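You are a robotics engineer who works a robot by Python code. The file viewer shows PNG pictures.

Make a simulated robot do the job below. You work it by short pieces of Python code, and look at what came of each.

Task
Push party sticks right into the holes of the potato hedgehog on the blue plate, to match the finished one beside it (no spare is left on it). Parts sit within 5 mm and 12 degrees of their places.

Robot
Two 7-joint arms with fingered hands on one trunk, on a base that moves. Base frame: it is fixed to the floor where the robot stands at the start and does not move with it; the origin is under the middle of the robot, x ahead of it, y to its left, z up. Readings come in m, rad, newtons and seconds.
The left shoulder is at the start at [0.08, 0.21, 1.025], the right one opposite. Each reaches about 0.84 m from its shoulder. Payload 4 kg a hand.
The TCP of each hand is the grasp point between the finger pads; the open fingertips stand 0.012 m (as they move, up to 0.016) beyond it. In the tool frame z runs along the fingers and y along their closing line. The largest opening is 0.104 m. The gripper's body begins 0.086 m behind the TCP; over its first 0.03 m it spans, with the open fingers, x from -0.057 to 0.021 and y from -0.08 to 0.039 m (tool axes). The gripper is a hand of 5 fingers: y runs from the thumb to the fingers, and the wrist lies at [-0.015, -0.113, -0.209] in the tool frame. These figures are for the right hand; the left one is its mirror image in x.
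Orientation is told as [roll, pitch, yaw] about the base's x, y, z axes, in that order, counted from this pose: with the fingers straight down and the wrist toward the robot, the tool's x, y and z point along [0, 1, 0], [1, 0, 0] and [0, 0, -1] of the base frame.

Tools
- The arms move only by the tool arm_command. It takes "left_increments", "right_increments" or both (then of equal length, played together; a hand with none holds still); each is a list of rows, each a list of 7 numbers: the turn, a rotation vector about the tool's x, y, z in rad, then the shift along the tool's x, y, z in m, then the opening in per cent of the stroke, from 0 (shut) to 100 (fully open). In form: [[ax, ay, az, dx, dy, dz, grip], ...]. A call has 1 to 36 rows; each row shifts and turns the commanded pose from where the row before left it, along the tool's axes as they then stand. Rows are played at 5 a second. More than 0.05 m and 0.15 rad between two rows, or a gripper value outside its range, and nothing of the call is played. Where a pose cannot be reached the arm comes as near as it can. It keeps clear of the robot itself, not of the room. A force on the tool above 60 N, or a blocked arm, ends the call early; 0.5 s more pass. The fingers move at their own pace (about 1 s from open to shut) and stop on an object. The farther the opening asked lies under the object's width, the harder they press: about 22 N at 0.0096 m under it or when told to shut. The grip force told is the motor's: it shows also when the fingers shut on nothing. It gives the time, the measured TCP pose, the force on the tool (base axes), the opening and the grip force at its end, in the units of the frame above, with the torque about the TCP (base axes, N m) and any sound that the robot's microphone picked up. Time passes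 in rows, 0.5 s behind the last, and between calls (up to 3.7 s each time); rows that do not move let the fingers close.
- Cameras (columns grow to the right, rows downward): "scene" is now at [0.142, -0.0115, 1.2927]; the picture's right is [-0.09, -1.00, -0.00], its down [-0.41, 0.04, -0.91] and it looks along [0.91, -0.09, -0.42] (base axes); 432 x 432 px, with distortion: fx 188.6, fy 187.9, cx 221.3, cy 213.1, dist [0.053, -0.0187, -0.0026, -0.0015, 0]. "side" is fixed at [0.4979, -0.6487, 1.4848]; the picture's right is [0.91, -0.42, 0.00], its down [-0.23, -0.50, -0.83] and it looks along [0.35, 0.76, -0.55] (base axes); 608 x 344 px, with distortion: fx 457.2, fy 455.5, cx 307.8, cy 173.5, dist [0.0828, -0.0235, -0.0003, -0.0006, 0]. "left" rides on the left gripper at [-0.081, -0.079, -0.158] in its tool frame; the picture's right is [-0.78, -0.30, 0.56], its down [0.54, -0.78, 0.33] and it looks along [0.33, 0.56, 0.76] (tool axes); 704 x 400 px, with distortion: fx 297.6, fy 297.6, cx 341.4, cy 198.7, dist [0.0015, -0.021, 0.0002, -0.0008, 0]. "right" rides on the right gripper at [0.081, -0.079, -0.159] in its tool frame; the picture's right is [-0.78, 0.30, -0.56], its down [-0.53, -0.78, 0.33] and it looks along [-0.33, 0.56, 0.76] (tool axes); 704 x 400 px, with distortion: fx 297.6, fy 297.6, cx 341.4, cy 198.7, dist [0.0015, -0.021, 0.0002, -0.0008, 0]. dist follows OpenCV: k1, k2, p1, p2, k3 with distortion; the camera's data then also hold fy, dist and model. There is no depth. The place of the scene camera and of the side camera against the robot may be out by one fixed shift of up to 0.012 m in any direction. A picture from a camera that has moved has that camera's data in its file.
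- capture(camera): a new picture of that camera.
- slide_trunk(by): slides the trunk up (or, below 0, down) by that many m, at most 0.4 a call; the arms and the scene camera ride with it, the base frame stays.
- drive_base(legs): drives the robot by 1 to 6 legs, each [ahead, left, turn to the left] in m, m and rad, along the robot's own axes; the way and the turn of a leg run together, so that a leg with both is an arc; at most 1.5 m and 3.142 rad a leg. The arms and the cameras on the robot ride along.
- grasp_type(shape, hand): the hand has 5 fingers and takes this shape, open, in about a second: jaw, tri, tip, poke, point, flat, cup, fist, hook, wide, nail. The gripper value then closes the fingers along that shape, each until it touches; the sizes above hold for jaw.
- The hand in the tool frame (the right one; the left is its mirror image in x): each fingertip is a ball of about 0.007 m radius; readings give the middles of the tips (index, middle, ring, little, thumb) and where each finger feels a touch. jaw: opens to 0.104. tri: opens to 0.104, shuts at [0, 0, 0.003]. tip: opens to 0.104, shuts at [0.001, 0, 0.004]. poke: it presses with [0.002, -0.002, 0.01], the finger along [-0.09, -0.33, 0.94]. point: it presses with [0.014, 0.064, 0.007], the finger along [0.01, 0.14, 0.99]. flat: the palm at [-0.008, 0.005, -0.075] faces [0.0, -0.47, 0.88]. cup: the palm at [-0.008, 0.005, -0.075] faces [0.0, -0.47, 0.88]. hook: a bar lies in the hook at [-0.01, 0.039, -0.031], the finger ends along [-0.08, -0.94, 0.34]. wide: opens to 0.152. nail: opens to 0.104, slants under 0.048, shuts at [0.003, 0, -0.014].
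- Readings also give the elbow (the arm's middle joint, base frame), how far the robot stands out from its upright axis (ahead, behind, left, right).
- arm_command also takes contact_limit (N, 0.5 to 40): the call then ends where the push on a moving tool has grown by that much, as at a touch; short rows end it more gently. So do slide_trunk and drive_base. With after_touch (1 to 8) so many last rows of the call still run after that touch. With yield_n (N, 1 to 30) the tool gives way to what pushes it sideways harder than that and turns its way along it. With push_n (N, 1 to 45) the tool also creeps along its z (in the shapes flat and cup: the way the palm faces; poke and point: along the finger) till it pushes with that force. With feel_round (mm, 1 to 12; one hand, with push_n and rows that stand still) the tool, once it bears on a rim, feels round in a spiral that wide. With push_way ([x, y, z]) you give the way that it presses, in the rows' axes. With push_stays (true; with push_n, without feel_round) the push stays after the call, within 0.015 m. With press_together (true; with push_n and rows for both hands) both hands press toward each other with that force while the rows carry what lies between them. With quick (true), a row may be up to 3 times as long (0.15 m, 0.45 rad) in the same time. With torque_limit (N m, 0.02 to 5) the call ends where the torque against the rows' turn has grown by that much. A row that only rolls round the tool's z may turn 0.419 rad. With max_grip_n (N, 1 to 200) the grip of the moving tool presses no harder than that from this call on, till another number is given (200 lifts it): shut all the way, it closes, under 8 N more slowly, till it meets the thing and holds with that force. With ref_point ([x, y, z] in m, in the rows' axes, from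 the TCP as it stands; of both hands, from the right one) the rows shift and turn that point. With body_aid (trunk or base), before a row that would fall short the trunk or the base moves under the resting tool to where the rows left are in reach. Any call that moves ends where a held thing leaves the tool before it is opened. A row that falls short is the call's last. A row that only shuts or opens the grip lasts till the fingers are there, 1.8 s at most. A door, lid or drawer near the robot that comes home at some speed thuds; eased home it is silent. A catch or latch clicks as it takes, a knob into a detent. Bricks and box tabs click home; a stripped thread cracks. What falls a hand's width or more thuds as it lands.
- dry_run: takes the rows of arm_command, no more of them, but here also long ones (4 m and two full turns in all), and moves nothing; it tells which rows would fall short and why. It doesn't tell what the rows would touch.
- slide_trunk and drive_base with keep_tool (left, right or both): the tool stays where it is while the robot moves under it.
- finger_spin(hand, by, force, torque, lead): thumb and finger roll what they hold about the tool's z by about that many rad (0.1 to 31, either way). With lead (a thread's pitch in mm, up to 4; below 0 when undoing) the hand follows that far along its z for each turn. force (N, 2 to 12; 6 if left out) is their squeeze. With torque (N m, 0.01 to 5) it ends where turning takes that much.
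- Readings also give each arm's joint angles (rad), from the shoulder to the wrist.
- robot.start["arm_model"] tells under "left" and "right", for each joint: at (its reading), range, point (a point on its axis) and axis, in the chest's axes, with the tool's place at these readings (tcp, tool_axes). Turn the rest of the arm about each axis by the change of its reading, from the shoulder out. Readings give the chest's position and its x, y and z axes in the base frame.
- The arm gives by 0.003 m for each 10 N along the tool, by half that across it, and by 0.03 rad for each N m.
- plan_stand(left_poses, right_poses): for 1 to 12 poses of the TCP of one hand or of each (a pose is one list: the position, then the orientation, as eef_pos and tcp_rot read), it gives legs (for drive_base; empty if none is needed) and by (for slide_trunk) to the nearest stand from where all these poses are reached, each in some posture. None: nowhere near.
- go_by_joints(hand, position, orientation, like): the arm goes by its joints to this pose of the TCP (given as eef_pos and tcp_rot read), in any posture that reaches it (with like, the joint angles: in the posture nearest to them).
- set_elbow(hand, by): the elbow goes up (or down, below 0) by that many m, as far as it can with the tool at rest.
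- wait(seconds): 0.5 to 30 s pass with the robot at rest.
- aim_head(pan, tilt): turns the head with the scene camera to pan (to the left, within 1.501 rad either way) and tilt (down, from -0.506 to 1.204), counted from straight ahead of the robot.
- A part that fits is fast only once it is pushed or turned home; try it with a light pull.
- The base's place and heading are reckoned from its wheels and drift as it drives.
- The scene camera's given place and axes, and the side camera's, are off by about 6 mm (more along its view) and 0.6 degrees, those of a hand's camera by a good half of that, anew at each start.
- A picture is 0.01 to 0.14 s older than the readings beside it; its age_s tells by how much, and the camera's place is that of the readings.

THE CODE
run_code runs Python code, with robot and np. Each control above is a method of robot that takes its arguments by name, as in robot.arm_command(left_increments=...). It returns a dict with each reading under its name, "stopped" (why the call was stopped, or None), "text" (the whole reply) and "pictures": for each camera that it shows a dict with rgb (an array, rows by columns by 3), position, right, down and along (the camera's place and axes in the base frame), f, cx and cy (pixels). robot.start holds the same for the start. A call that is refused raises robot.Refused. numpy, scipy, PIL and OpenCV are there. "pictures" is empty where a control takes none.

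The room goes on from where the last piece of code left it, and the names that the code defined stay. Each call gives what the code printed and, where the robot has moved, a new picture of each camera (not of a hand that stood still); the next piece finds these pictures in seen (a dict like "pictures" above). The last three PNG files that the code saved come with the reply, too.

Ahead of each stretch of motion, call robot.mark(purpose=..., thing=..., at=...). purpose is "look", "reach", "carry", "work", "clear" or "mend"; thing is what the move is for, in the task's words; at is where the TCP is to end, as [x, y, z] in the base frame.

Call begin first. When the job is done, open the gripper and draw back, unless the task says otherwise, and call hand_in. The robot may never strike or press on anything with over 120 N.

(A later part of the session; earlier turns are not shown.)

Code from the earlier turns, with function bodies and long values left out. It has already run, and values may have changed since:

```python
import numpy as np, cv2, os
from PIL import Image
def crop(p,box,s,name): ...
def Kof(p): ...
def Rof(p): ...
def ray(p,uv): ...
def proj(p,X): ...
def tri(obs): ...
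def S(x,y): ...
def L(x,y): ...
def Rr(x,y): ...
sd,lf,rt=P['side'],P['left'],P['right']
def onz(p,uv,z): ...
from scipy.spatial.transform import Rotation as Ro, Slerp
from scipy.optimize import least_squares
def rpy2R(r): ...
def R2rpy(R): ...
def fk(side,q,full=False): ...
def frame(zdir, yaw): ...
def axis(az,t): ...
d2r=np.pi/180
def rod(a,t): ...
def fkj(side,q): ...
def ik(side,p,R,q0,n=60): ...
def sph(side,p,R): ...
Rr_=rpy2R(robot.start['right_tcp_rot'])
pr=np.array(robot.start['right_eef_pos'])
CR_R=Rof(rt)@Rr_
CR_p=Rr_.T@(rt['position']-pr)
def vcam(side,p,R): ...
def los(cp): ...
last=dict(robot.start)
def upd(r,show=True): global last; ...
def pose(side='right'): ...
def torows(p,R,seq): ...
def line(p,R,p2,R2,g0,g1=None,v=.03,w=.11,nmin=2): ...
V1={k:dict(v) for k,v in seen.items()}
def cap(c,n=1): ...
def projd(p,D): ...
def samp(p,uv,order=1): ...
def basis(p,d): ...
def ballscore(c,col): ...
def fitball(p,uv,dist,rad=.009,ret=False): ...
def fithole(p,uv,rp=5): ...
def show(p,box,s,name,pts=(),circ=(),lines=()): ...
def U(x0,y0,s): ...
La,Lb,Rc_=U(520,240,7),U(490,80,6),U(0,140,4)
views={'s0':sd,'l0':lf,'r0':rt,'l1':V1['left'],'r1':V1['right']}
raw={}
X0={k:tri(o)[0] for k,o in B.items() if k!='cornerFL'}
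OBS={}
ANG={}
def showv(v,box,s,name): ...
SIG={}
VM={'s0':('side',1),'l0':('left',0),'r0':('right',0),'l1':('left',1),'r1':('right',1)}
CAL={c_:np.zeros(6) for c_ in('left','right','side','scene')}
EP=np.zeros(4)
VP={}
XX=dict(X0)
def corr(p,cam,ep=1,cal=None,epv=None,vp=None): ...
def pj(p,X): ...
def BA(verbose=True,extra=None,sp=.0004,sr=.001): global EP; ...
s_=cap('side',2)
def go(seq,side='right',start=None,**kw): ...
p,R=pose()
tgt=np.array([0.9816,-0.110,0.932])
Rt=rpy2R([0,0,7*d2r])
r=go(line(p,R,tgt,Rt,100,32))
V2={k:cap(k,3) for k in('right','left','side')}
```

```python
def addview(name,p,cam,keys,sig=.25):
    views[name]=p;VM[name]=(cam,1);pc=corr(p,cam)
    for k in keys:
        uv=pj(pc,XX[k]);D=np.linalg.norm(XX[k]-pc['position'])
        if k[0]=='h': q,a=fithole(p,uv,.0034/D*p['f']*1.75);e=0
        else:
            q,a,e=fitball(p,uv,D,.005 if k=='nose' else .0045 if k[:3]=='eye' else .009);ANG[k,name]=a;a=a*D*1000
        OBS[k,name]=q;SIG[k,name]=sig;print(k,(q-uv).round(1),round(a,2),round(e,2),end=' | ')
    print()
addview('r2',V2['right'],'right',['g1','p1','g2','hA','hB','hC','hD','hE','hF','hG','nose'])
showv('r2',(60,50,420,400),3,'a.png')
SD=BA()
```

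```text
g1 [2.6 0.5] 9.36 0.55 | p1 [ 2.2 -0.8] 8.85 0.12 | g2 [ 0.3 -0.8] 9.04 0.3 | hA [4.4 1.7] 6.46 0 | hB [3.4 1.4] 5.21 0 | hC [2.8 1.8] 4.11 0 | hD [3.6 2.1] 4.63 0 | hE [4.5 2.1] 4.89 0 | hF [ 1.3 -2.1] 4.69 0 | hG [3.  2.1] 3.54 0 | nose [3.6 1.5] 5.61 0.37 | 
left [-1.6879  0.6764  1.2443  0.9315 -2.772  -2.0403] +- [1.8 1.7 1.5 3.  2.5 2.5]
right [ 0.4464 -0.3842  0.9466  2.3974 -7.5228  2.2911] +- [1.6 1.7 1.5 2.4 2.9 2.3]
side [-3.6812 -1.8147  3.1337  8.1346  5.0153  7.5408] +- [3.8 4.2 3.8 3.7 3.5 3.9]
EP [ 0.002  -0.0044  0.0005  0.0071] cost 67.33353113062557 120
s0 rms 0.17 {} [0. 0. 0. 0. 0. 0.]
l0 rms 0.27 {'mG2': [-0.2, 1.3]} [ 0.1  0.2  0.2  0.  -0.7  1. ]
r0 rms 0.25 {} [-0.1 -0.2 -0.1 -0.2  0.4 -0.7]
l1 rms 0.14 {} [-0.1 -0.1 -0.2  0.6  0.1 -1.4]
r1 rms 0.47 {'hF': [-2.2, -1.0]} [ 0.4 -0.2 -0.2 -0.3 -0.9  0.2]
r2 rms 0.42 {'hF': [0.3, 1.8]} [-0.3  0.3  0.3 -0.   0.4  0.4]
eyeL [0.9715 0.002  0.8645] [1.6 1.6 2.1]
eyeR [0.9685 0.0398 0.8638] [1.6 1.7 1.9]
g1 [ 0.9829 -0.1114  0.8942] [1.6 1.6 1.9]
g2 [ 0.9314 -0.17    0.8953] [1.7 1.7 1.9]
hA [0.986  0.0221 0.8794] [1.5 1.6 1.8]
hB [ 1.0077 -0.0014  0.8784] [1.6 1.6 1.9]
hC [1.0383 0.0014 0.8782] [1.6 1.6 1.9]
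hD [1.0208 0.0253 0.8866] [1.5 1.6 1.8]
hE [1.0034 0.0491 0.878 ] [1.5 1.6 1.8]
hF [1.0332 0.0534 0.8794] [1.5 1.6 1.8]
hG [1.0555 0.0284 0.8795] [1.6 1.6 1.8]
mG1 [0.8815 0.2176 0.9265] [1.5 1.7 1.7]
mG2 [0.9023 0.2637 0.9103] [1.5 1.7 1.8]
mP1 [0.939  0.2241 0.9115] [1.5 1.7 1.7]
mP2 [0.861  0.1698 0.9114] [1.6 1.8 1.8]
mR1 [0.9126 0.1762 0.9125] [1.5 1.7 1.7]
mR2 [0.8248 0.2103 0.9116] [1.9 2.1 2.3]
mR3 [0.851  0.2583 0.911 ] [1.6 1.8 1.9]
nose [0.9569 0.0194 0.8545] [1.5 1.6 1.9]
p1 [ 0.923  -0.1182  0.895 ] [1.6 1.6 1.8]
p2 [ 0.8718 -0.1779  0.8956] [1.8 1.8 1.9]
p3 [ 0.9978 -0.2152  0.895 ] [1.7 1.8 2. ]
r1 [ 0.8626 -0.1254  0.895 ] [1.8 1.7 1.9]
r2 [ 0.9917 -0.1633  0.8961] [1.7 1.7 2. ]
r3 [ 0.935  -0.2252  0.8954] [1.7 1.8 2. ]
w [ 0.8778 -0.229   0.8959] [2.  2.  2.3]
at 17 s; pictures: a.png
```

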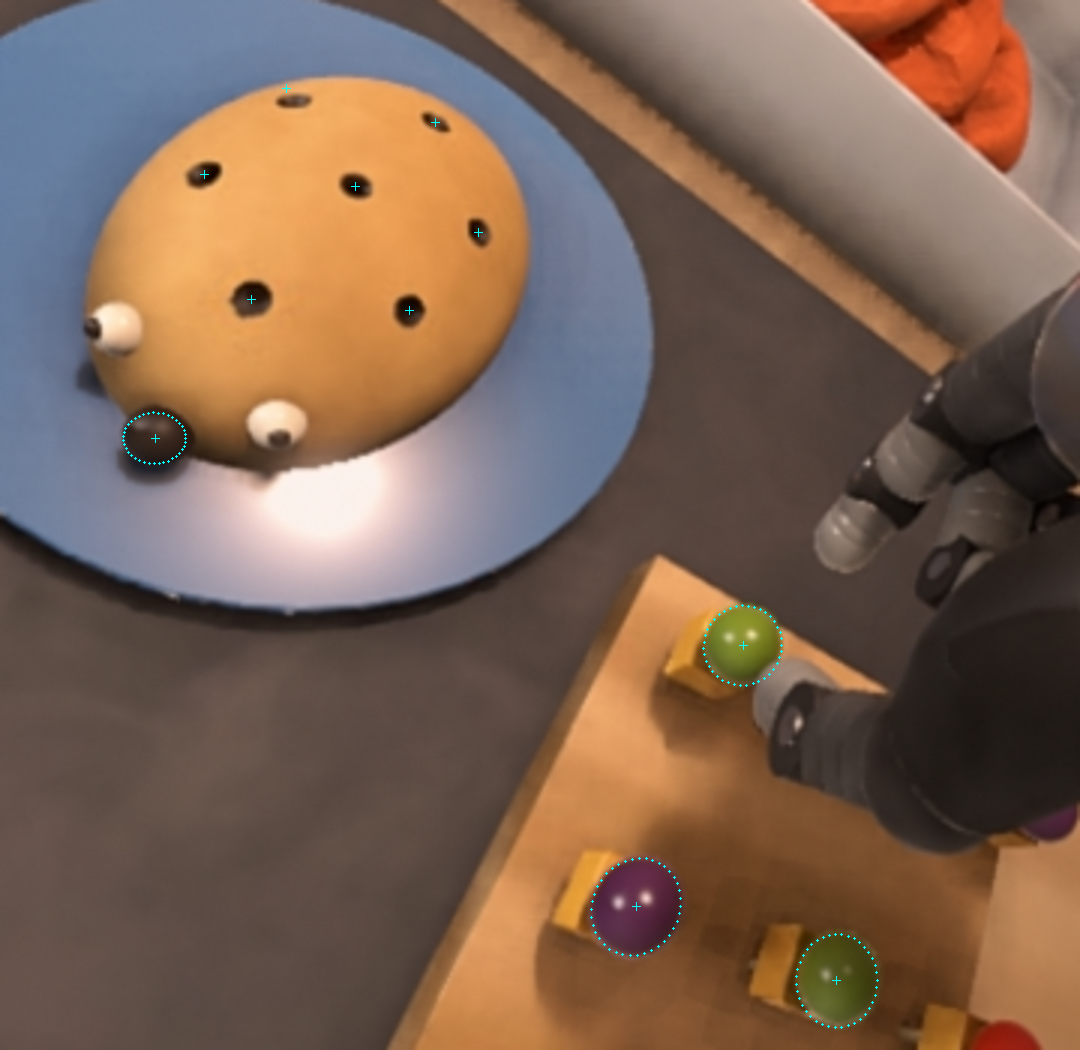

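```python
from scipy.ndimage import label, binary_dilation, grey_closing
def fithole(p,uv,rp=5):
    uv=np.array(uv,float);g=np.arange(-rp*2,rp*2+.01,.25);X,Y=np.meshgrid(g,g);C=samp(p,np.stack([X+uv[0],Y+uv[1]],-1),1)[...,0]
    n=int(rp*4*1.6)|1;bg=cv2.morphologyEx(cv2.GaussianBlur(C,(0,0),3).astype(np.float32),cv2.MORPH_CLOSE,cv2.getStructuringElement(cv2.MORPH_ELLIPSE,(n,n)))
    Q=C/bg;lab,m=label(Q<.74);best=None
    for i in range(1,m+1):
        M=lab==i
        if M.sum()<20: continue
        d=np.hypot(X[M].mean(),Y[M].mean())
        if best is None or d<best[0]: best=(d,M)
    if best is None: return uv,0
    M=best[1];return uv+[X[M].mean(),Y[M].mean()],np.sqrt(M.sum()/16/np.pi)
addview('r2',V2['right'],'right',['hA','hB','hC','hD','hE','hF','hG'])
addview('r1',V1['right'],'right',['hA','hB','hC','hD','hE','hF','hG'])
addview('l1',V1['left'],'left',['hA','hD','hE','hF','hG'])
addview('l2',V2['left'],'left',['hA','hD','hE','hF','hG','mP1','mR1','mG1','mG2','mR3','g1','p1','g2','r2'])
print(V1['left']['position'],V2['left']['position'],V1['left']['along'],V2['left']['along'])
print({k:(OBS[k,'l2']-OBS[k,'l1']).round(2) for k in ['hA','hD','hE','hF','hG','mP1','mR1','mG1','mG2']})
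SD=BA()
def cubeedges(c,R,h):
    v=np.array([[x,y,z] for x in(-1,1) for y in(-1,1) for z in(-1,1)])*h@R.T+c
    return [(v[i],v[j]) for i in range(8) for j in range(i) if bin(i^j).count('1')==1]
def VC(v): return corr(views[v],VM[v][0],VM[v][1],vp=VP.get(v))
def drawstick(pc,ball,R,box,s,name,h=.008,dc=.0165,L=.06):
    # R: third column points from the fruit to the tip
    c_=ball+R[:,2]*dc;ls=[(pj(pc,a),pj(pc,b)) for a,b in cubeedges(c_,R,h)]+[(pj(pc,c_+R[:,2]*h),pj(pc,ball+R[:,2]*L))]
    return show(pc,box,s,name,[pj(pc,ball)],lines=ls)
a=drawstick(VC('r2'),XX['g1'],rpy2R([0,0,7*d2r]),(270,235,340,305),12,None,L=.04)
b=drawstick(VC('l2'),XX['g1'],rpy2R([0,0,7*d2r]),(598,110,640,152),20,None,L=.04)
Image.fromarray(np.hstack([a,b])).save('a.png')
```

```text
hA [1.1 0. ] 5.75 0 | hB [0.8 0.1] 5.15 0 | hC [0.7 0.3] 4.21 0 | hD [0.9 0.4] 4.79 0 | hE [1.1 0.3] 5.07 0 | hF [3.1 2.9] 3.66 0 | hG [0.7 0.4] 3.5 0 | 
hA [-0.9 -0.6] 3.18 0 | hB [-1.   0.2] 3.58 0 | hC [-1.   0.3] 3.25 0 | hD [-1.   0.3] 3.43 0 | hE [-1.1  0.3] 3.32 0 | hF [1.3 1.4] 3.14 0 | hG [-1.   0.4] 3.23 0 | 
hA [-0.6 -0.3] 2.45 0 | hD [-0.6 -0.4] 1.92 0 | hE [-0.6 -0.4] 2.65 0 | hF [-0.4 -0.1] 2.51 0 | hG [-0.6 -0.2] 1.16 0 | 
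hA [-0.5 -0.4] 2.43 0 | hD [-0.5 -0.4] 1.85 0 | hE [-0.5 -0.4] 2.63 0 | hF [-0.3 -0.2] 2.52 0 | hG [-0.9 -0.2] 1.08 0 | mP1 [-0.4 -0.5] 9.05 0.13 | mR1 [-0.5 -0.2] 9.41 0.13 | mG1 [-0.6 -0.6] 9.45 0.18 | mG2 [-0.4 -0.5] 9.11 0.1 | mR3 [-0.2 -0.7] 9.01 0.11 | g1 [-0.7 -0.5] 9.92 0.38 | p1 [-0.7 -0.7] 8.78 0.1 | g2 [-1.4  0.6] 9.64 0.33 | r2 [-0.8  0.2] 8.93 0.13 | 
[0.8856 0.4175 1.1622] [0.8855 0.4178 1.1623] [ 0.7478 -0.4016 -0.5287] [ 0.748  -0.4018 -0.5284]
{'hA': array([ 0.09, -0.04]), 'hD': array([0.09, 0.03]), 'hE': array([0.12, 0.02]), 'hF': array([ 0.07, -0.07]), 'hG': array([-0.19,  0.12]), 'mP1': array([ 0.15, -0.19]), 'mR1': array([0.08, 0.29]), 'mG1': array([-0.05, -0.19]), 'mG2': array([ 0.1 , -0.24])}
left [-2.6174  1.476   1.5406  0.2571 -4.7479 -0.7104] +- [1.9 1.7 1.5 3.  2.5 2.4]
right [ 1.0918 -0.0919  0.944   1.1577 -6.6031  2.3162] +- [1.6 1.7 1.5 2.3 2.9 2.2]
side [-3.5542 -1.36    3.3097  7.9689  4.8943  9.1808] +- [3.8 4.2 3.9 3.7 3.4 3.9]
EP [ 0.002  -0.0044  0.0005  0.0066] cost 47.96892825306986 148
s0 rms 0.16 {} [0. 0. 0. 0. 0. 0.]
l0 rms 0.28 {'mG2': [-0.2, 1.3]} [ 0.1  0.2  0.2  0.  -0.9  1.1]
r0 rms 0.25 {} [-0.1 -0.2 -0.1 -0.3  0.6 -0.8]
l1 rms 0.19 {} [-0.1 -0.2 -0.1  0.6 -0.  -0.6]
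r1 rms 0.2 {} [ 0.5 -0.2 -0.2 -0.5 -0.9 -0. ]
r2 rms 0.11 {} [-0.3  0.4  0.4  0.4  0.3  0.7]
l2 rms 0.16 {} [ 0.   0.1 -0.1 -0.   0.2 -0.8]
eyeL [0.9716 0.0017 0.8647] [1.6 1.7 2.1]
eyeR [0.9687 0.0396 0.8637] [1.6 1.7 1.9]
g1 [ 0.9831 -0.1117  0.8946] [1.6 1.7 1.9]
g2 [ 0.9317 -0.1705  0.8951] [1.7 1.7 1.9]
hA [0.9864 0.0221 0.8794] [1.5 1.6 1.8]
hB [ 1.0081 -0.0014  0.8784] [1.6 1.6 1.9]
hC [1.0384 0.0013 0.8786] [1.6 1.6 1.9]
hD [1.021  0.0252 0.8867] [1.5 1.6 1.8]
hE [1.0036 0.0491 0.8781] [1.5 1.6 1.8]
hF [1.0339 0.0518 0.8781] [1.5 1.6 1.8]
hG [1.0559 0.0284 0.8794] [1.6 1.6 1.8]
mG1 [0.8818 0.2177 0.926 ] [1.5 1.8 1.7]
mG2 [0.9026 0.2638 0.9097] [1.5 1.8 1.8]
mP1 [0.9393 0.2242 0.911 ] [1.5 1.8 1.7]
mP2 [0.8612 0.1697 0.911 ] [1.6 1.8 1.8]
mR1 [0.9128 0.1763 0.912 ] [1.5 1.7 1.7]
mR2 [0.825  0.2103 0.9111] [2.  2.2 2.3]
mR3 [0.8512 0.2584 0.9105] [1.6 1.8 1.9]
nose [0.9571 0.0193 0.8545] [1.5 1.6 1.9]
p1 [ 0.9232 -0.1185  0.8954] [1.6 1.7 1.8]
p2 [ 0.8721 -0.1783  0.8958] [1.8 1.8 1.9]
p3 [ 0.9981 -0.2155  0.8954] [1.7 1.8 2. ]
r1 [ 0.8629 -0.1258  0.8951] [1.8 1.7 1.9]
r2 [ 0.9919 -0.1636  0.8961] [1.7 1.7 1.9]
r3 [ 0.9353 -0.2255  0.8959] [1.7 1.8 2. ]
w [ 0.8781 -0.2293  0.8961] [2.  2.  2.3]
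at 17 s; pictures: a.png
```

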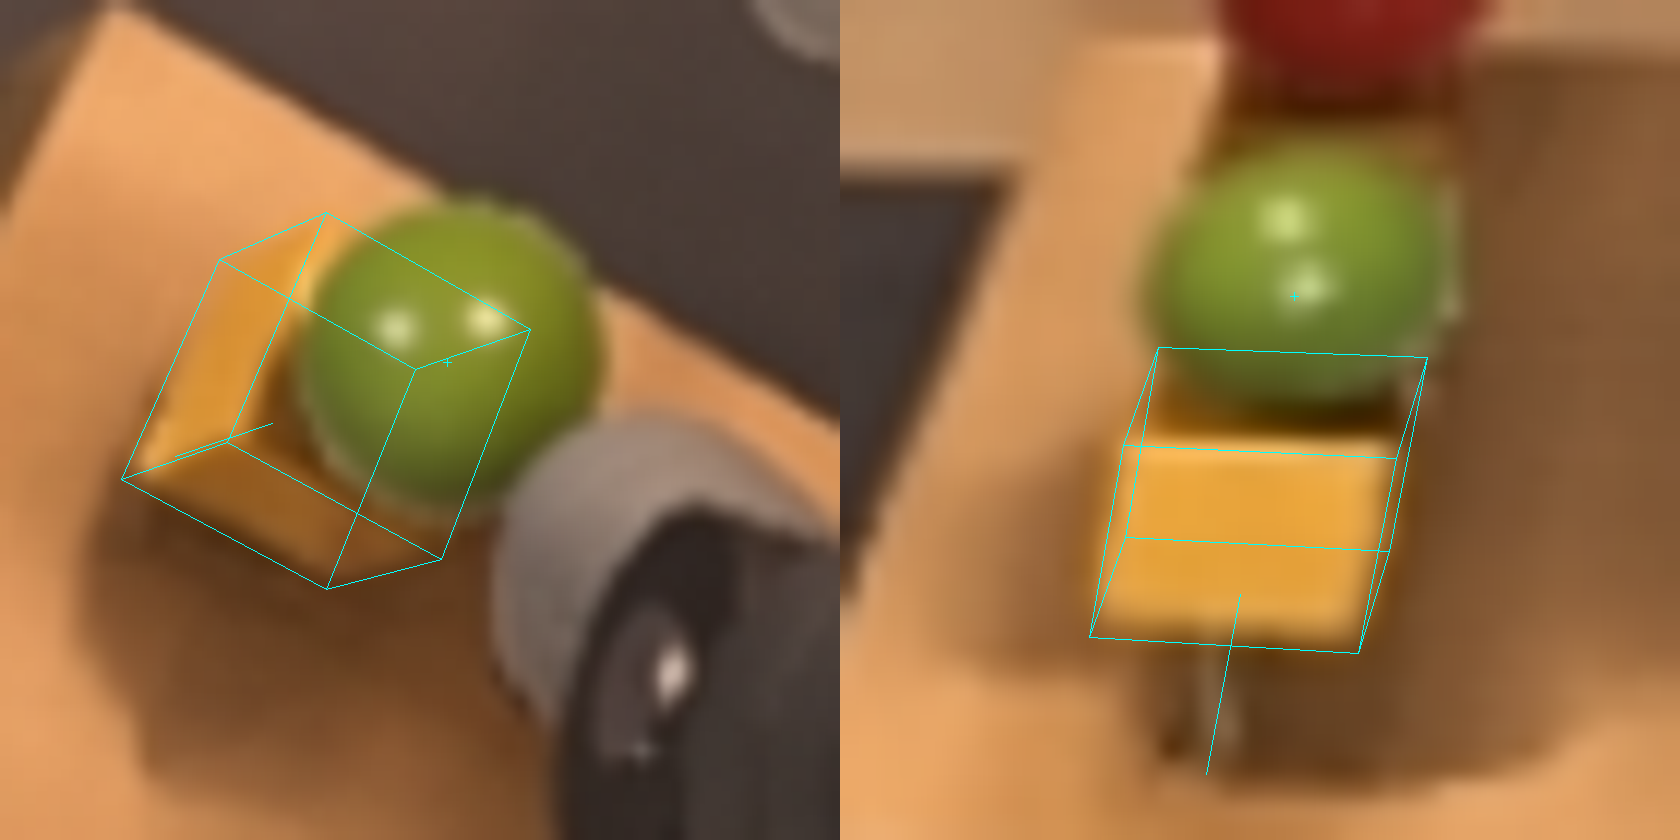

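```python
p,R=pose();tgt=XX['g1']+[0,0,-.016+.0035];Rt=rpy2R([0,0,6*d2r]);print(tgt)
r=go(line(p,R,tgt,Rt,32,30,v=.015));print(r['right_fingertips'],r['chest position'])
V3={k:cap(k,3) for k in('right','left')}
crop(V3['right'],(270,190,400,320),8,'a.png');crop(V3['left'],(580,80,670,170),11,'b.png')
```

```text
[ 0.9831 -0.1117  0.8821]
t 18.8 stopped None
right [ 0.9823 -0.1138  0.8814] [ 0.003 -0.001  0.103] F [0.0, -0.1, -0.6] T [0.0, 0.02, 0.01] w 0.0307 gf 0.0
[[0.0001, 0.0229, 0.0047], [-0.0097, -0.0041, -0.0475], [-0.025, -0.0078, -0.055], [-0.036, -0.0076, -0.0627], [-0.001, -0.024, 0.0036]] [0.5106, 0.1207, 1.2757]
right pos sd [0. 0. 0.] img sd 1.880587961667007
left pos sd [0. 0. 0.] img sd 1.586320529690532
at 19 s; pictures: scene, right, side, a.png, b.png
```

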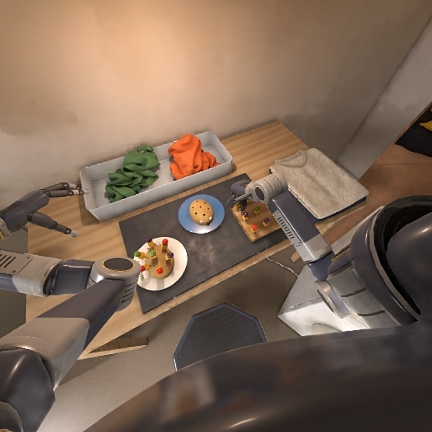

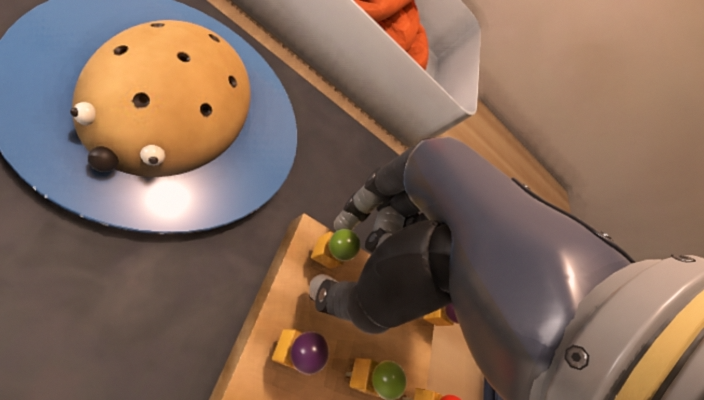

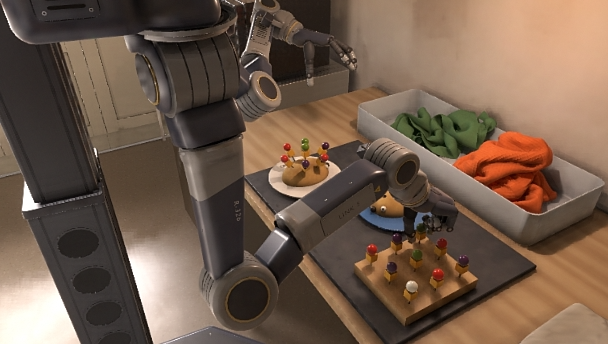

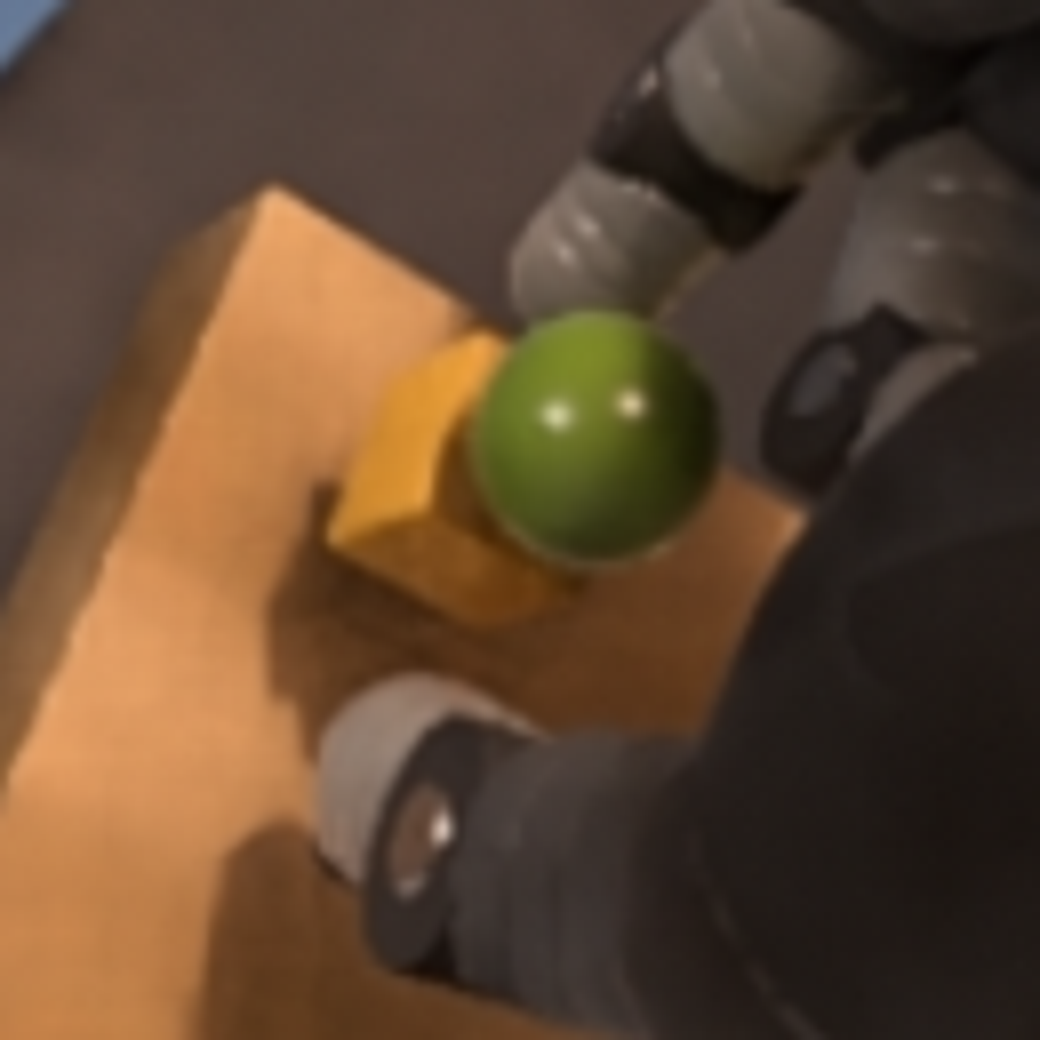

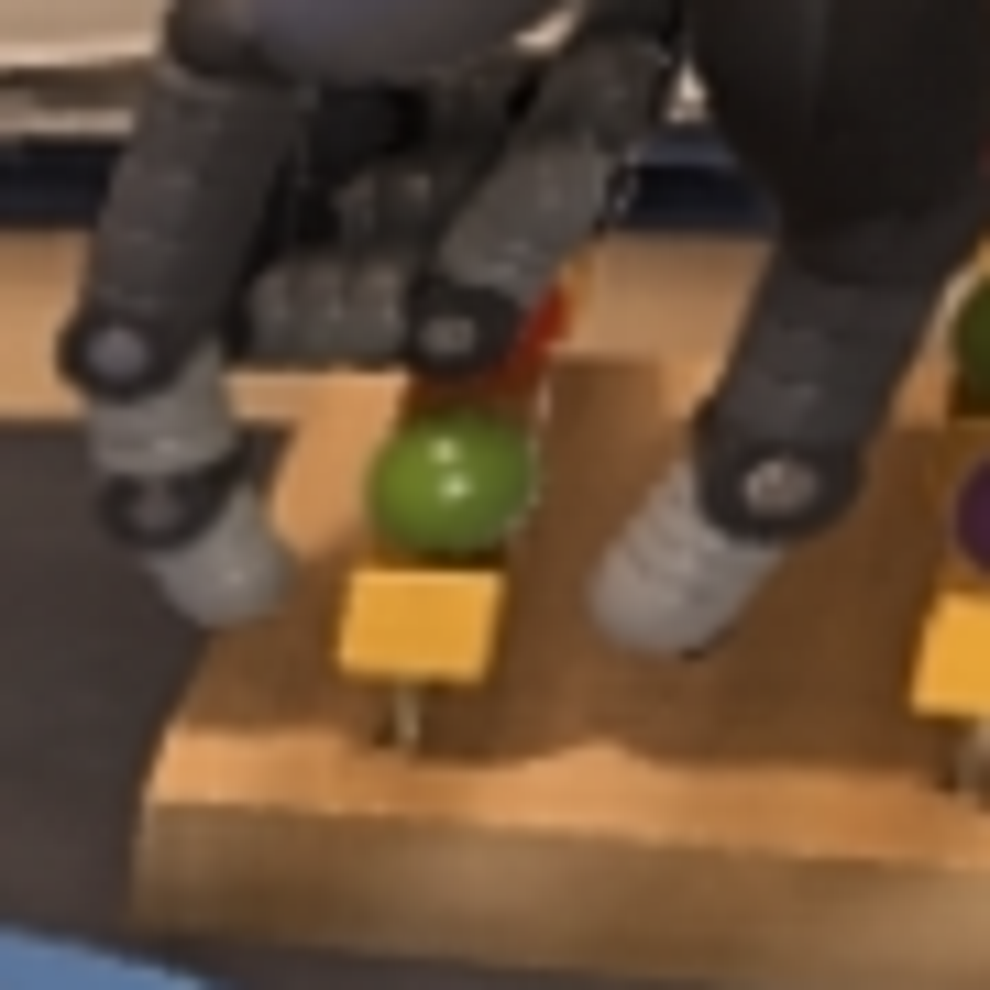

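```python
def incam(v,p,rp):
    R=rpy2R(rp);return R.T@(views[v]['position']-np.array(p)),Ro.from_matrix(Rof(views[v])@R@CR_R.T).as_rotvec()*1000
addview('r3',V3['right'],'right',['g1','p1','g2','hA','hB','hC','hD','hE','hF','hG','nose'])
print(CR_p);print(incam('r1',[1.02,-.174,1.0958],[.002,.002,-.003]),incam('r1',[1.0207,-.1727,1.0948],[.002,.004,-.003]),incam('r2',[.9834,-.1085,.9333],[-.001,-.001,.121]),incam('r3',last['right_eef_pos'],last['right_tcp_rot']),sep='\n')
SD=BA(2,sp=.0006,sr=.0015)
p,R=pose();print(XX['g1'],XX['hD'],'fruit in tool',R.T@(XX['g1']-p))
pc=VC('r3');ft=np.array(last['right_fingertips'])[[0,4]]@R.T+p
lc=corr(V3['left'],'left')
a=show(pc,(270,190,400,320),7,None,circ=[(pj(pc,x),.007/np.linalg.norm(x-pc['position'])) for x in ft])
b=show(lc,(580,80,671,171),10,None,circ=[(pj(lc,x),.007/np.linalg.norm(x-lc['position'])) for x in ft]+[(pj(lc,XX['g1']),.009/np.linalg.norm(XX['g1']-lc['position']))])
Image.fromarray(np.hstack([a,b])).save('a.png')
```

```text
g1 [ 0.5 -1.9] 9.44 0.3 | p1 [ 0.5 -1.1] 9.02 0.17 | g2 [ 1.3 -0.5] 9.36 0.18 | hA [-1.  -1.8] 7.44 0 | hB [-0.4 -1.6] 6.47 0 | hC [-0.3 -1.7] 4.93 0 | hD [-0.6 -2. ] 5.78 0 | hE [-1. -2.] 6.0 0 | hF [-0.6 -2.1] 3.46 0 | hG [-0.4 -1.9] 3.51 0 | nose [ 0.6 -1.5] 6.63 0.29 | 
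[ 0.0814 -0.0779 -0.1587]
(array([ 0.0813, -0.077 , -0.1576]), array([ 2.3992,  1.83  , -0.5293]))
(array([ 0.08  , -0.078 , -0.1584]), array([ 0.8453,  0.7608, -1.1943]))
(array([ 0.0774, -0.0782, -0.1566]), array([-0.9556,  2.5179, -1.6378]))
(array([ 0.08  , -0.0782, -0.1579]), array([-0.2981,  1.3296,  2.8708]))
left [-2.1875  1.0919  1.4647  0.5289 -3.9489 -1.0755] +- [1.9 1.7 1.6 3.  2.5 2.4]
right [ 1.2152  0.3552  1.0629 -0.4618 -3.0918  0.331 ] +- [1.6 1.7 1.6 2.4 2.7 2.3]
side [-3.455  -0.9544  5.6256  6.7026  5.2228  9.1778] +- [3.8 4.1 4.  3.7 3.5 3.9]
EP [ 0.0026 -0.0041  0.0005  0.0067] cost 51.290094618235436 170
s0 rms 0.15 {} [0. 0. 0. 0. 0. 0.]
l0 rms 0.26 {'mG2': [-0.2, 1.2]} [ 0.1  0.3  0.3  0.2 -0.8  1.8]
r0 rms 0.22 {} [-0.1 -0.4 -0.1 -0.5  0.4 -1.4]
l1 rms 0.18 {} [-0.2 -0.3 -0.1  0.7 -0.3 -1. ]
r1 rms 0.19 {} [ 0.4 -0.3 -0.3 -0.8 -1.   0.2]
r2 rms 0.21 {} [-0.3  0.7  0.9 -0.1 -0.1  1.7]
l2 rms 0.16 {} [ 0.1  0.1 -0.1 -0.2  0.4 -1.3]
r3 rms 0.13 {} [-0.1 -0.1 -0.3  1.   0.5 -0.4]
[ 0.9828 -0.1106  0.8953] [1.0206 0.0261 0.8875] fruit in tool [ 0.0032  0.0008 -0.0139]
at 19 s; pictures: a.png
```

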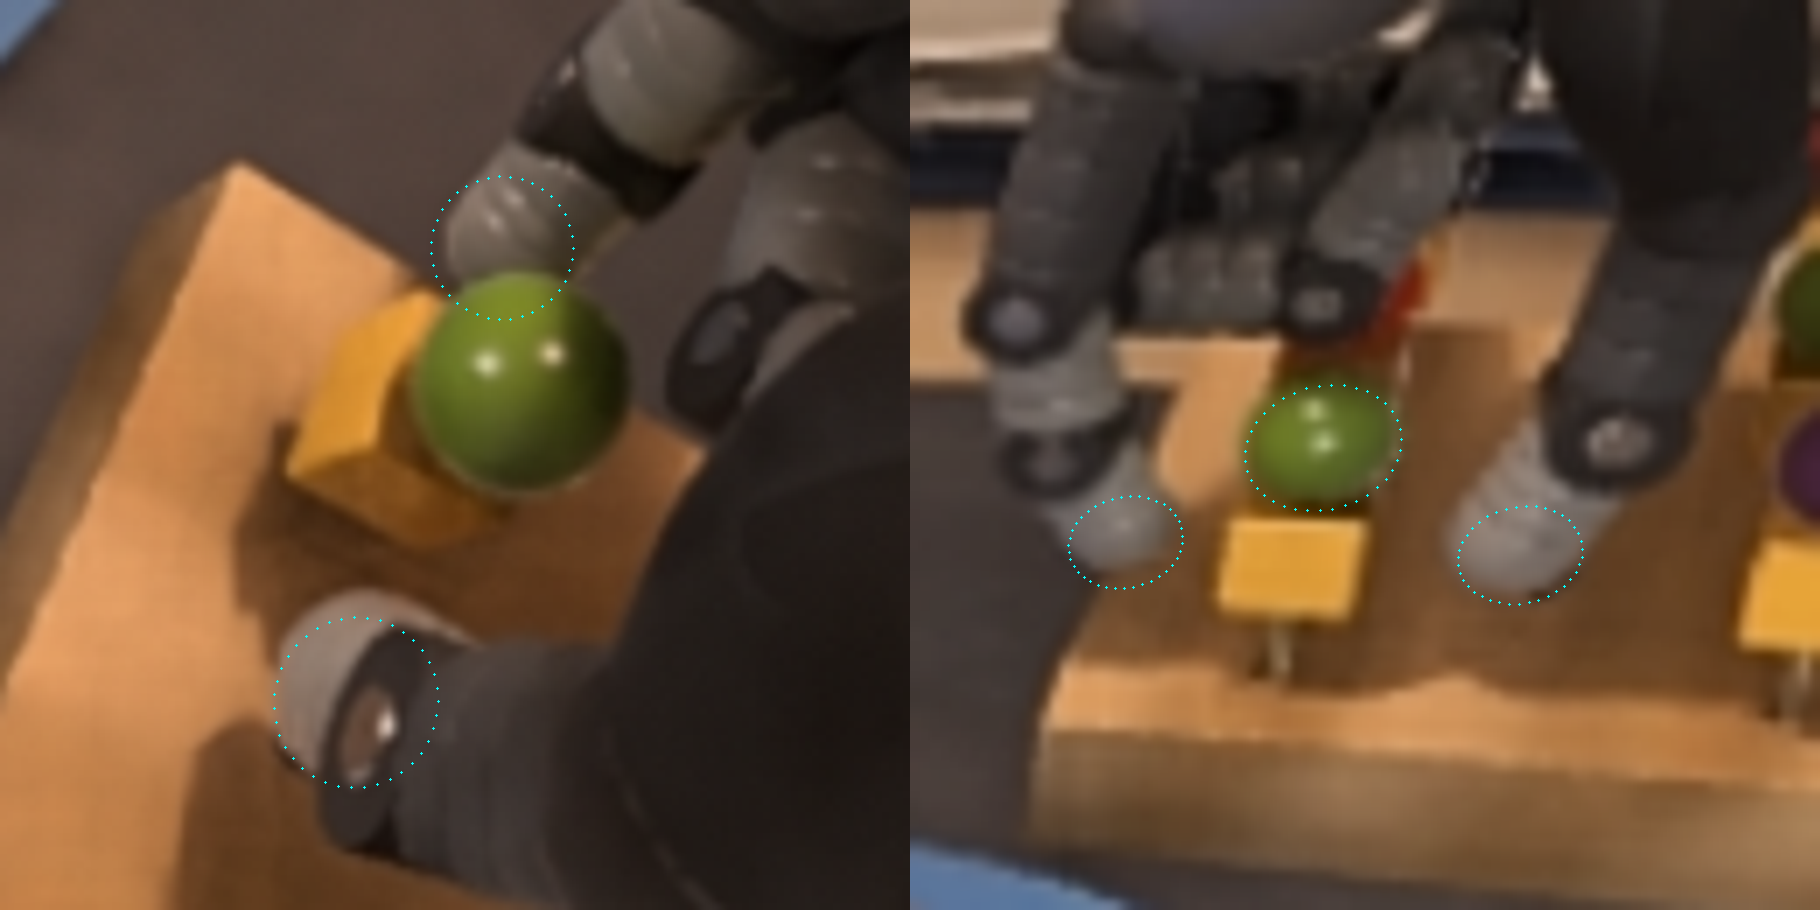

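```python
r=upd(robot.arm_command(right_increments=[[0,0,0,.003,.001,0,24],[0,0,0,0,0,0,0],[0,0,0,0,0,0,0]],max_grip_n=15));print(r['text'])
V4={k:cap(k,2) for k in('right','left')}
crop(V4['right'],(270,190,400,320),8,'a.png');crop(V4['left'],(580,80,670,170),11,'b.png')
```

```text
t 20.7 stopped None
right [ 0.9815 -0.1102  0.8817] [ 0.003 -0.001  0.103] F [0.9, -0.1, -0.7] T [0.03, -0.03, -0.01] w 0.0105 gf 15.1
time: 20.7
left_eef_pos: [1.0176, 0.3592, 1.0334]
left_tcp_rot: [-0.403, -0.424, -0.504]
left_force: [-0.5, 0.2, 0.2]
left_mean force: [0.15, -0.11, 0.13]
left_ft_torque: [-0.01, 0.01, -0.02]
left_width: 0.1037
left_finger_force: 0.1
left_shape: jaw
left_fingertips: [[-0.0057, 0.0581, 0.0025], [0.011, 0.0589, 0.0041], [0.0285, 0.059, 0.0005], [0.0437, 0.0568, -0.0187], [-0.0008, -0.059, 0.0016]]
left_joint angles: [-0.171, 0.752, 1.122, 1.592, 0.525, -2.018, -1.009]
left_elbow: [0.7828, 0.2804, 1.0512]
right_eef_pos: [0.9815, -0.1102, 0.8817]
right_tcp_rot: [0.003, -0.001, 0.103]
right_force: [0.9, -0.1, -0.7]
right_mean force: [0.6, -0.02, 0.05]
right_ft_torque: [0.03, -0.03, -0.01]
right_width: 0.0105
right_finger_force: 15.1
right_shape: tip
right_fingertips: [[0.0047, 0.0118, 0.0036], [-0.0088, -0.0043, -0.053], [-0.0242, -0.0066, -0.0619], [-0.0361, -0.008, -0.0679], [-0.0023, -0.0117, 0.0013]]
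right_touch: [[0.0032, 0.0077, 0.0039], -, -, -, [0.0, -0.0062, 0.0019]]
right_joint angles: [1.354, 0.377, -1.454, 1.812, 0.332, -1.192, 0.096]
right_elbow: [0.5896, -0.2007, 0.9974]
right joints allow a turn about the tool's z of: [1.571, -3.316]
trunk travel left (down, up): [-0.65, 0.19]
robot x, y, heading: [0.5102, 0.1211, -0.004]
stands out: [0.588, 0.27, 0.471, 0.384]
chest position: [0.5108, 0.1206, 1.2757]
chest axes: [[1.0, -0.0031, -0.0024], [0.0031, 1.0, 0.0002], [0.0024, -0.0002, 1.0]]
head pan, tilt: [-0.351, 1.0]
right pos sd [0. 0. 0.] img sd 2.4517116477272727
left pos sd [0. 0. 0.] img sd 2.67208984375
at 21 s; pictures: scene, right, side, a.png, b.png
```

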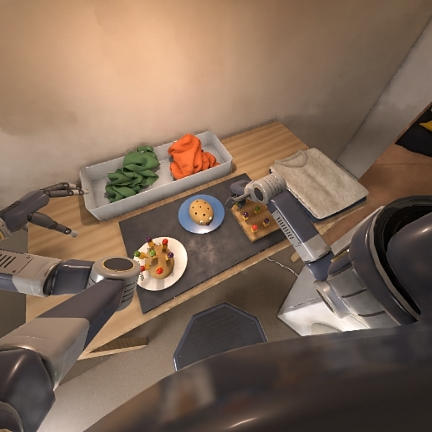

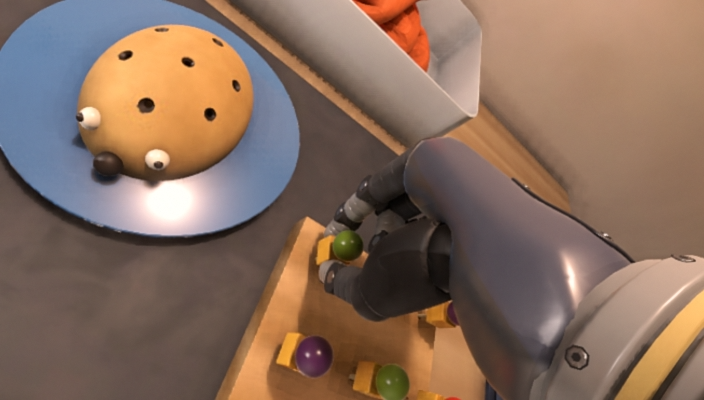

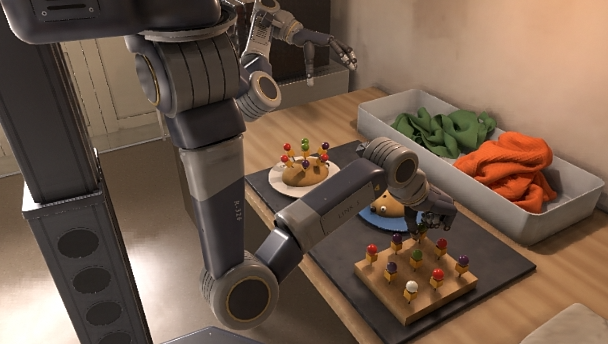

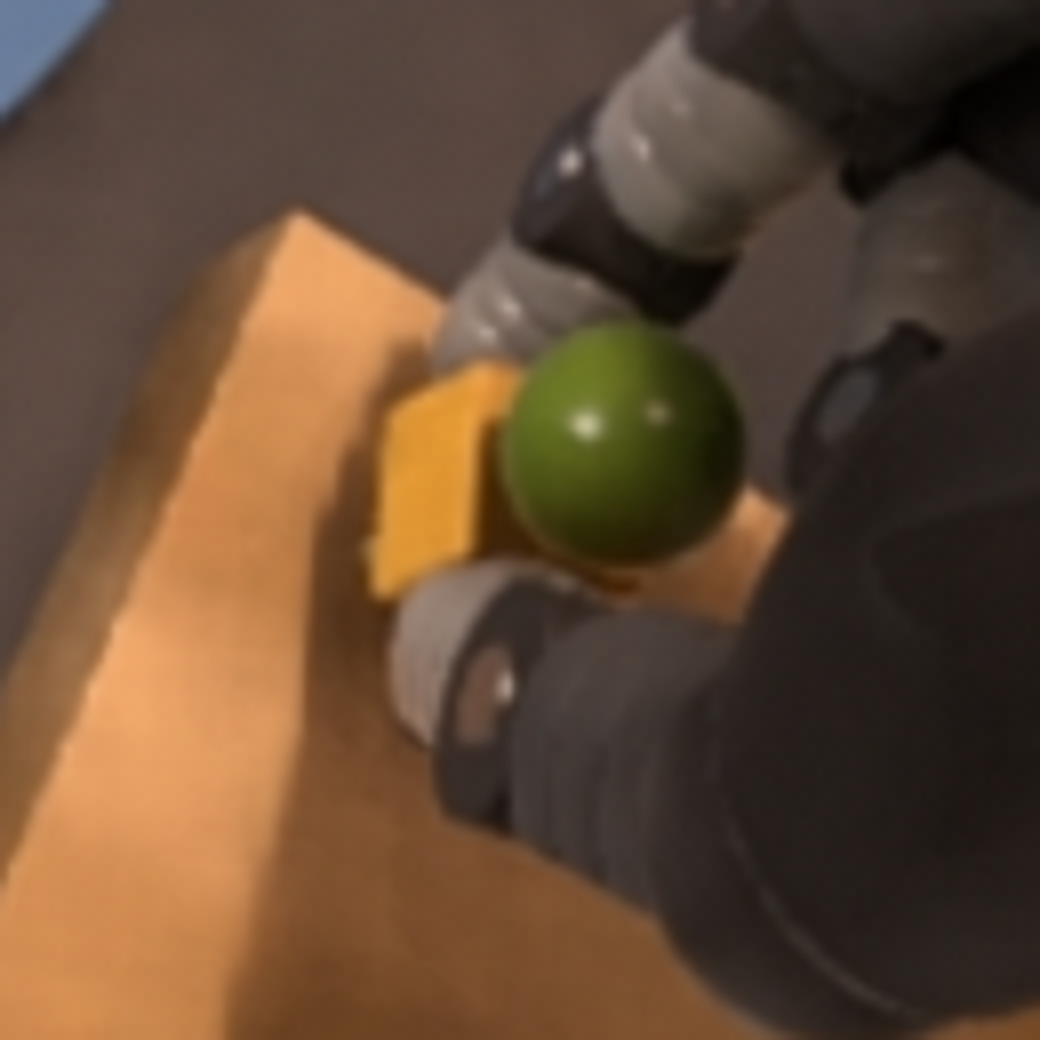

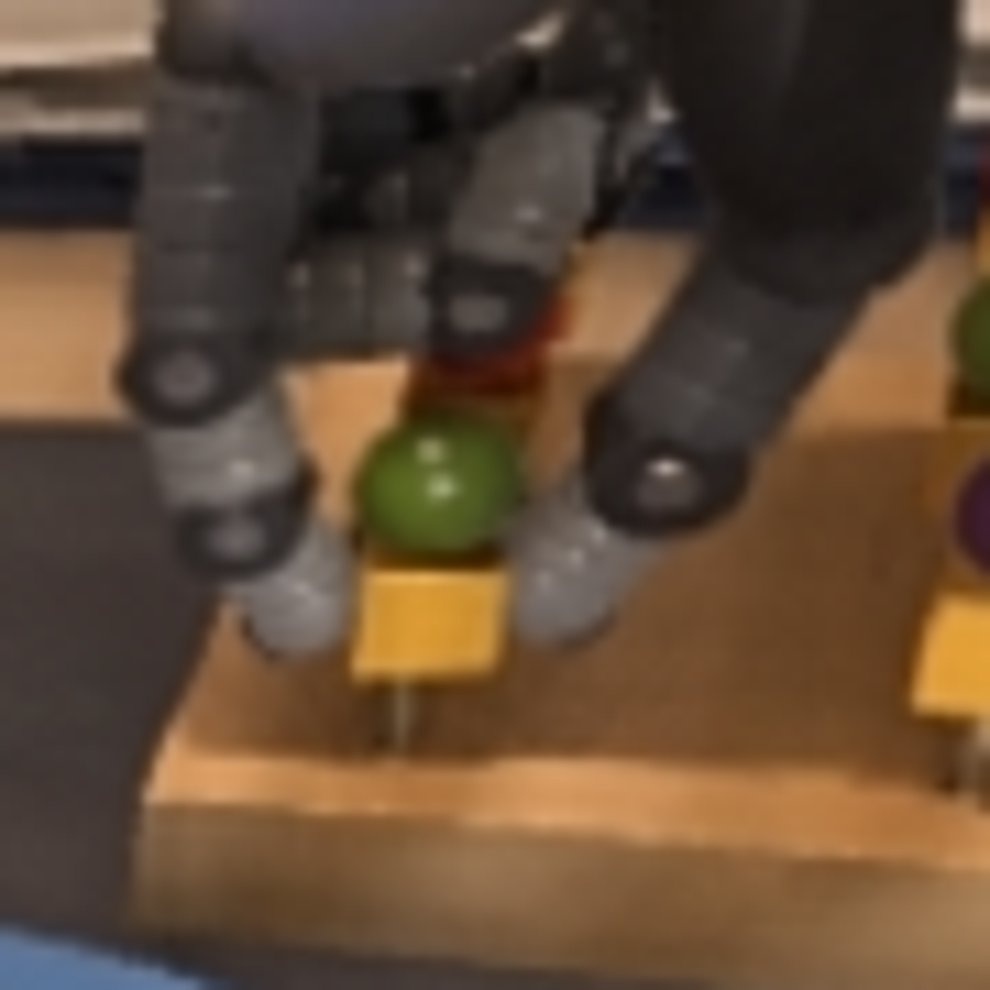

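```python
HE=[(Rr_.T@(rt['position']-pr),Rof(rt)@Rr_)]
def addHE(cam):
    p,R=pose();HE.append((R.T@(cam['position']-p),Rof(cam)@R))
for v,p_,rp in [('r1',[1.02,-.174,1.0958],[.002,.002,-.003]),('r1',[1.0207,-.1727,1.0948],[.002,.004,-.003]),('r2',[.9834,-.1085,.9333],[-.001,-.001,.121]),('r3',[.9823,-.1138,.8814],[.003,-.001,.103])]:
    R=rpy2R(rp);HE.append((R.T@(views[v]['position']-np.array(p_)),Rof(views[v])@R))
addHE(V4['right'])
print(np.array([h[0] for h in HE]))
CR_p=np.mean([h[0] for h in HE],0);CR_R=Ro.from_matrix([h[1] for h in HE]).mean().as_matrix()
def toolof(cam):
    R=Rof(cam).T@CR_R;return cam['position']-R@CR_p,R
from scipy.interpolate import CubicSpline
def path(way,v=.028,w=.1,gr=None):
    # way: list of (p,R,grip); smooth path through corner-rounded waypoints
    Pp=np.array([a[0] for a in way]);Rs=Ro.from_matrix([a[1] for a in way]);G=np.array([a[2] for a in way],float)
    seg=np.maximum(np.linalg.norm(np.diff(Pp,axis=0),axis=1)/v,(Rs[:-1].inv()*Rs[1:]).magnitude()/w);seg=np.maximum(seg,[a[3] if len(a)>3 else .5 for a in way[1:]])
    T=np.r_[0,np.cumsum(seg)];n=int(np.ceil(T[-1]*1.2));t=np.arange(1,n+1)/n;s=(.6*t+.4*(3*t*t-2*t**3))*T[-1];s[-1]=T[-1]
    sl=Slerp(T,Rs);out=[]
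    for i,a in enumerate(s):
        h=min(.7,a,T[-1]-a);aa=np.clip(a+np.linspace(-h,h,7),0,T[-1])
        out.append((np.array([np.interp(aa,T,Pp[:,j]).mean() for j in range(3)]),sl(aa).mean().as_matrix(),float(np.interp(a,T,G))))
    return out
p,R=toolof(V4['right']);print(p,R2rpy(R))
tgt=XX['hD']+[0,0,.06];Rt=rpy2R([0,0,6*d2r])
seq=path([(p,R,0),(p+[0,0,.035],R,0,3),(p+[0.006,.025,.068],R,0),(tgt+[-.004,-.02,.004],Rt,0),(tgt,Rt,0,1.2)])
print(np.array([s[0] for s in seq]))
robot.mark(purpose='carry',thing='green party stick',at=[float(x) for x in XX['hD']+[0,0,.027]])
r=go(seq,start=(p,R));print(r['right_fingertips'],r.get('right_touch'))
V5={k:cap(k,3) for k in('right','left','side')};print(tgt,toolof(V5['right'])[0],R2rpy(toolof(V5['right'])[1]));addHE(V5['right'])
crop(V5['right'],(230,190,400,340),7,'a.png');crop(V5['left'],(500,90,620,210),9,'b.png');crop(V5['side'],(360,130,450,220),10,'c.png')
```

```text
[[ 0.0814 -0.0779 -0.1587]
 [ 0.0813 -0.077  -0.1576]
 [ 0.08   -0.078  -0.1584]
 [ 0.0774 -0.0782 -0.1566]
 [ 0.08   -0.0782 -0.1579]
 [ 0.0804 -0.0773 -0.1575]]
[ 0.9815 -0.1101  0.8814] [0.0018 0.0012 0.1027]
[[ 0.9815 -0.1101  0.8882]
 [ 0.9815 -0.1101  0.8967]
 [ 0.9815 -0.1101  0.9065]
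 [ 0.9825 -0.106   0.9199]
 [ 0.986  -0.092   0.9389]
 [ 0.9924 -0.07    0.9493]
 [ 1.0006 -0.0442  0.9503]
 [ 1.0084 -0.0194  0.9509]
 [ 1.0148  0.0016  0.9508]
 [ 1.0186  0.0164  0.9495]
 [ 1.0206  0.0261  0.9475]]
t 23.3 stopped None
right [1.0212 0.0266 0.9489] [0.003 0.    0.103] F [0.8, 0.9, -0.3] T [0.03, 0.0, -0.04] w 0.0104 gf 15.3
[[0.0015, 0.0118, 0.0041], [-0.0083, -0.0028, -0.0594], [-0.0249, -0.0041, -0.0657], [-0.0367, -0.0063, -0.0709], [0.0006, -0.0127, 0.0031]] [[0.0004, 0.008, 0.0039], None, None, None, [0.0011, -0.0081, 0.0027]]
right pos sd [0. 0. 0.] img sd 4.287249217835906
left pos sd [0. 0. 0.] img sd 0.8308922492164897
side pos sd [0. 0. 0.] img sd 0.5352721437610423
[1.0206 0.0261 0.9475] [1.0202 0.0279 0.9483] [0.0018 0.     0.1023]
at 23 s; pictures: scene, right, side, a.png, b.png, c.png
```

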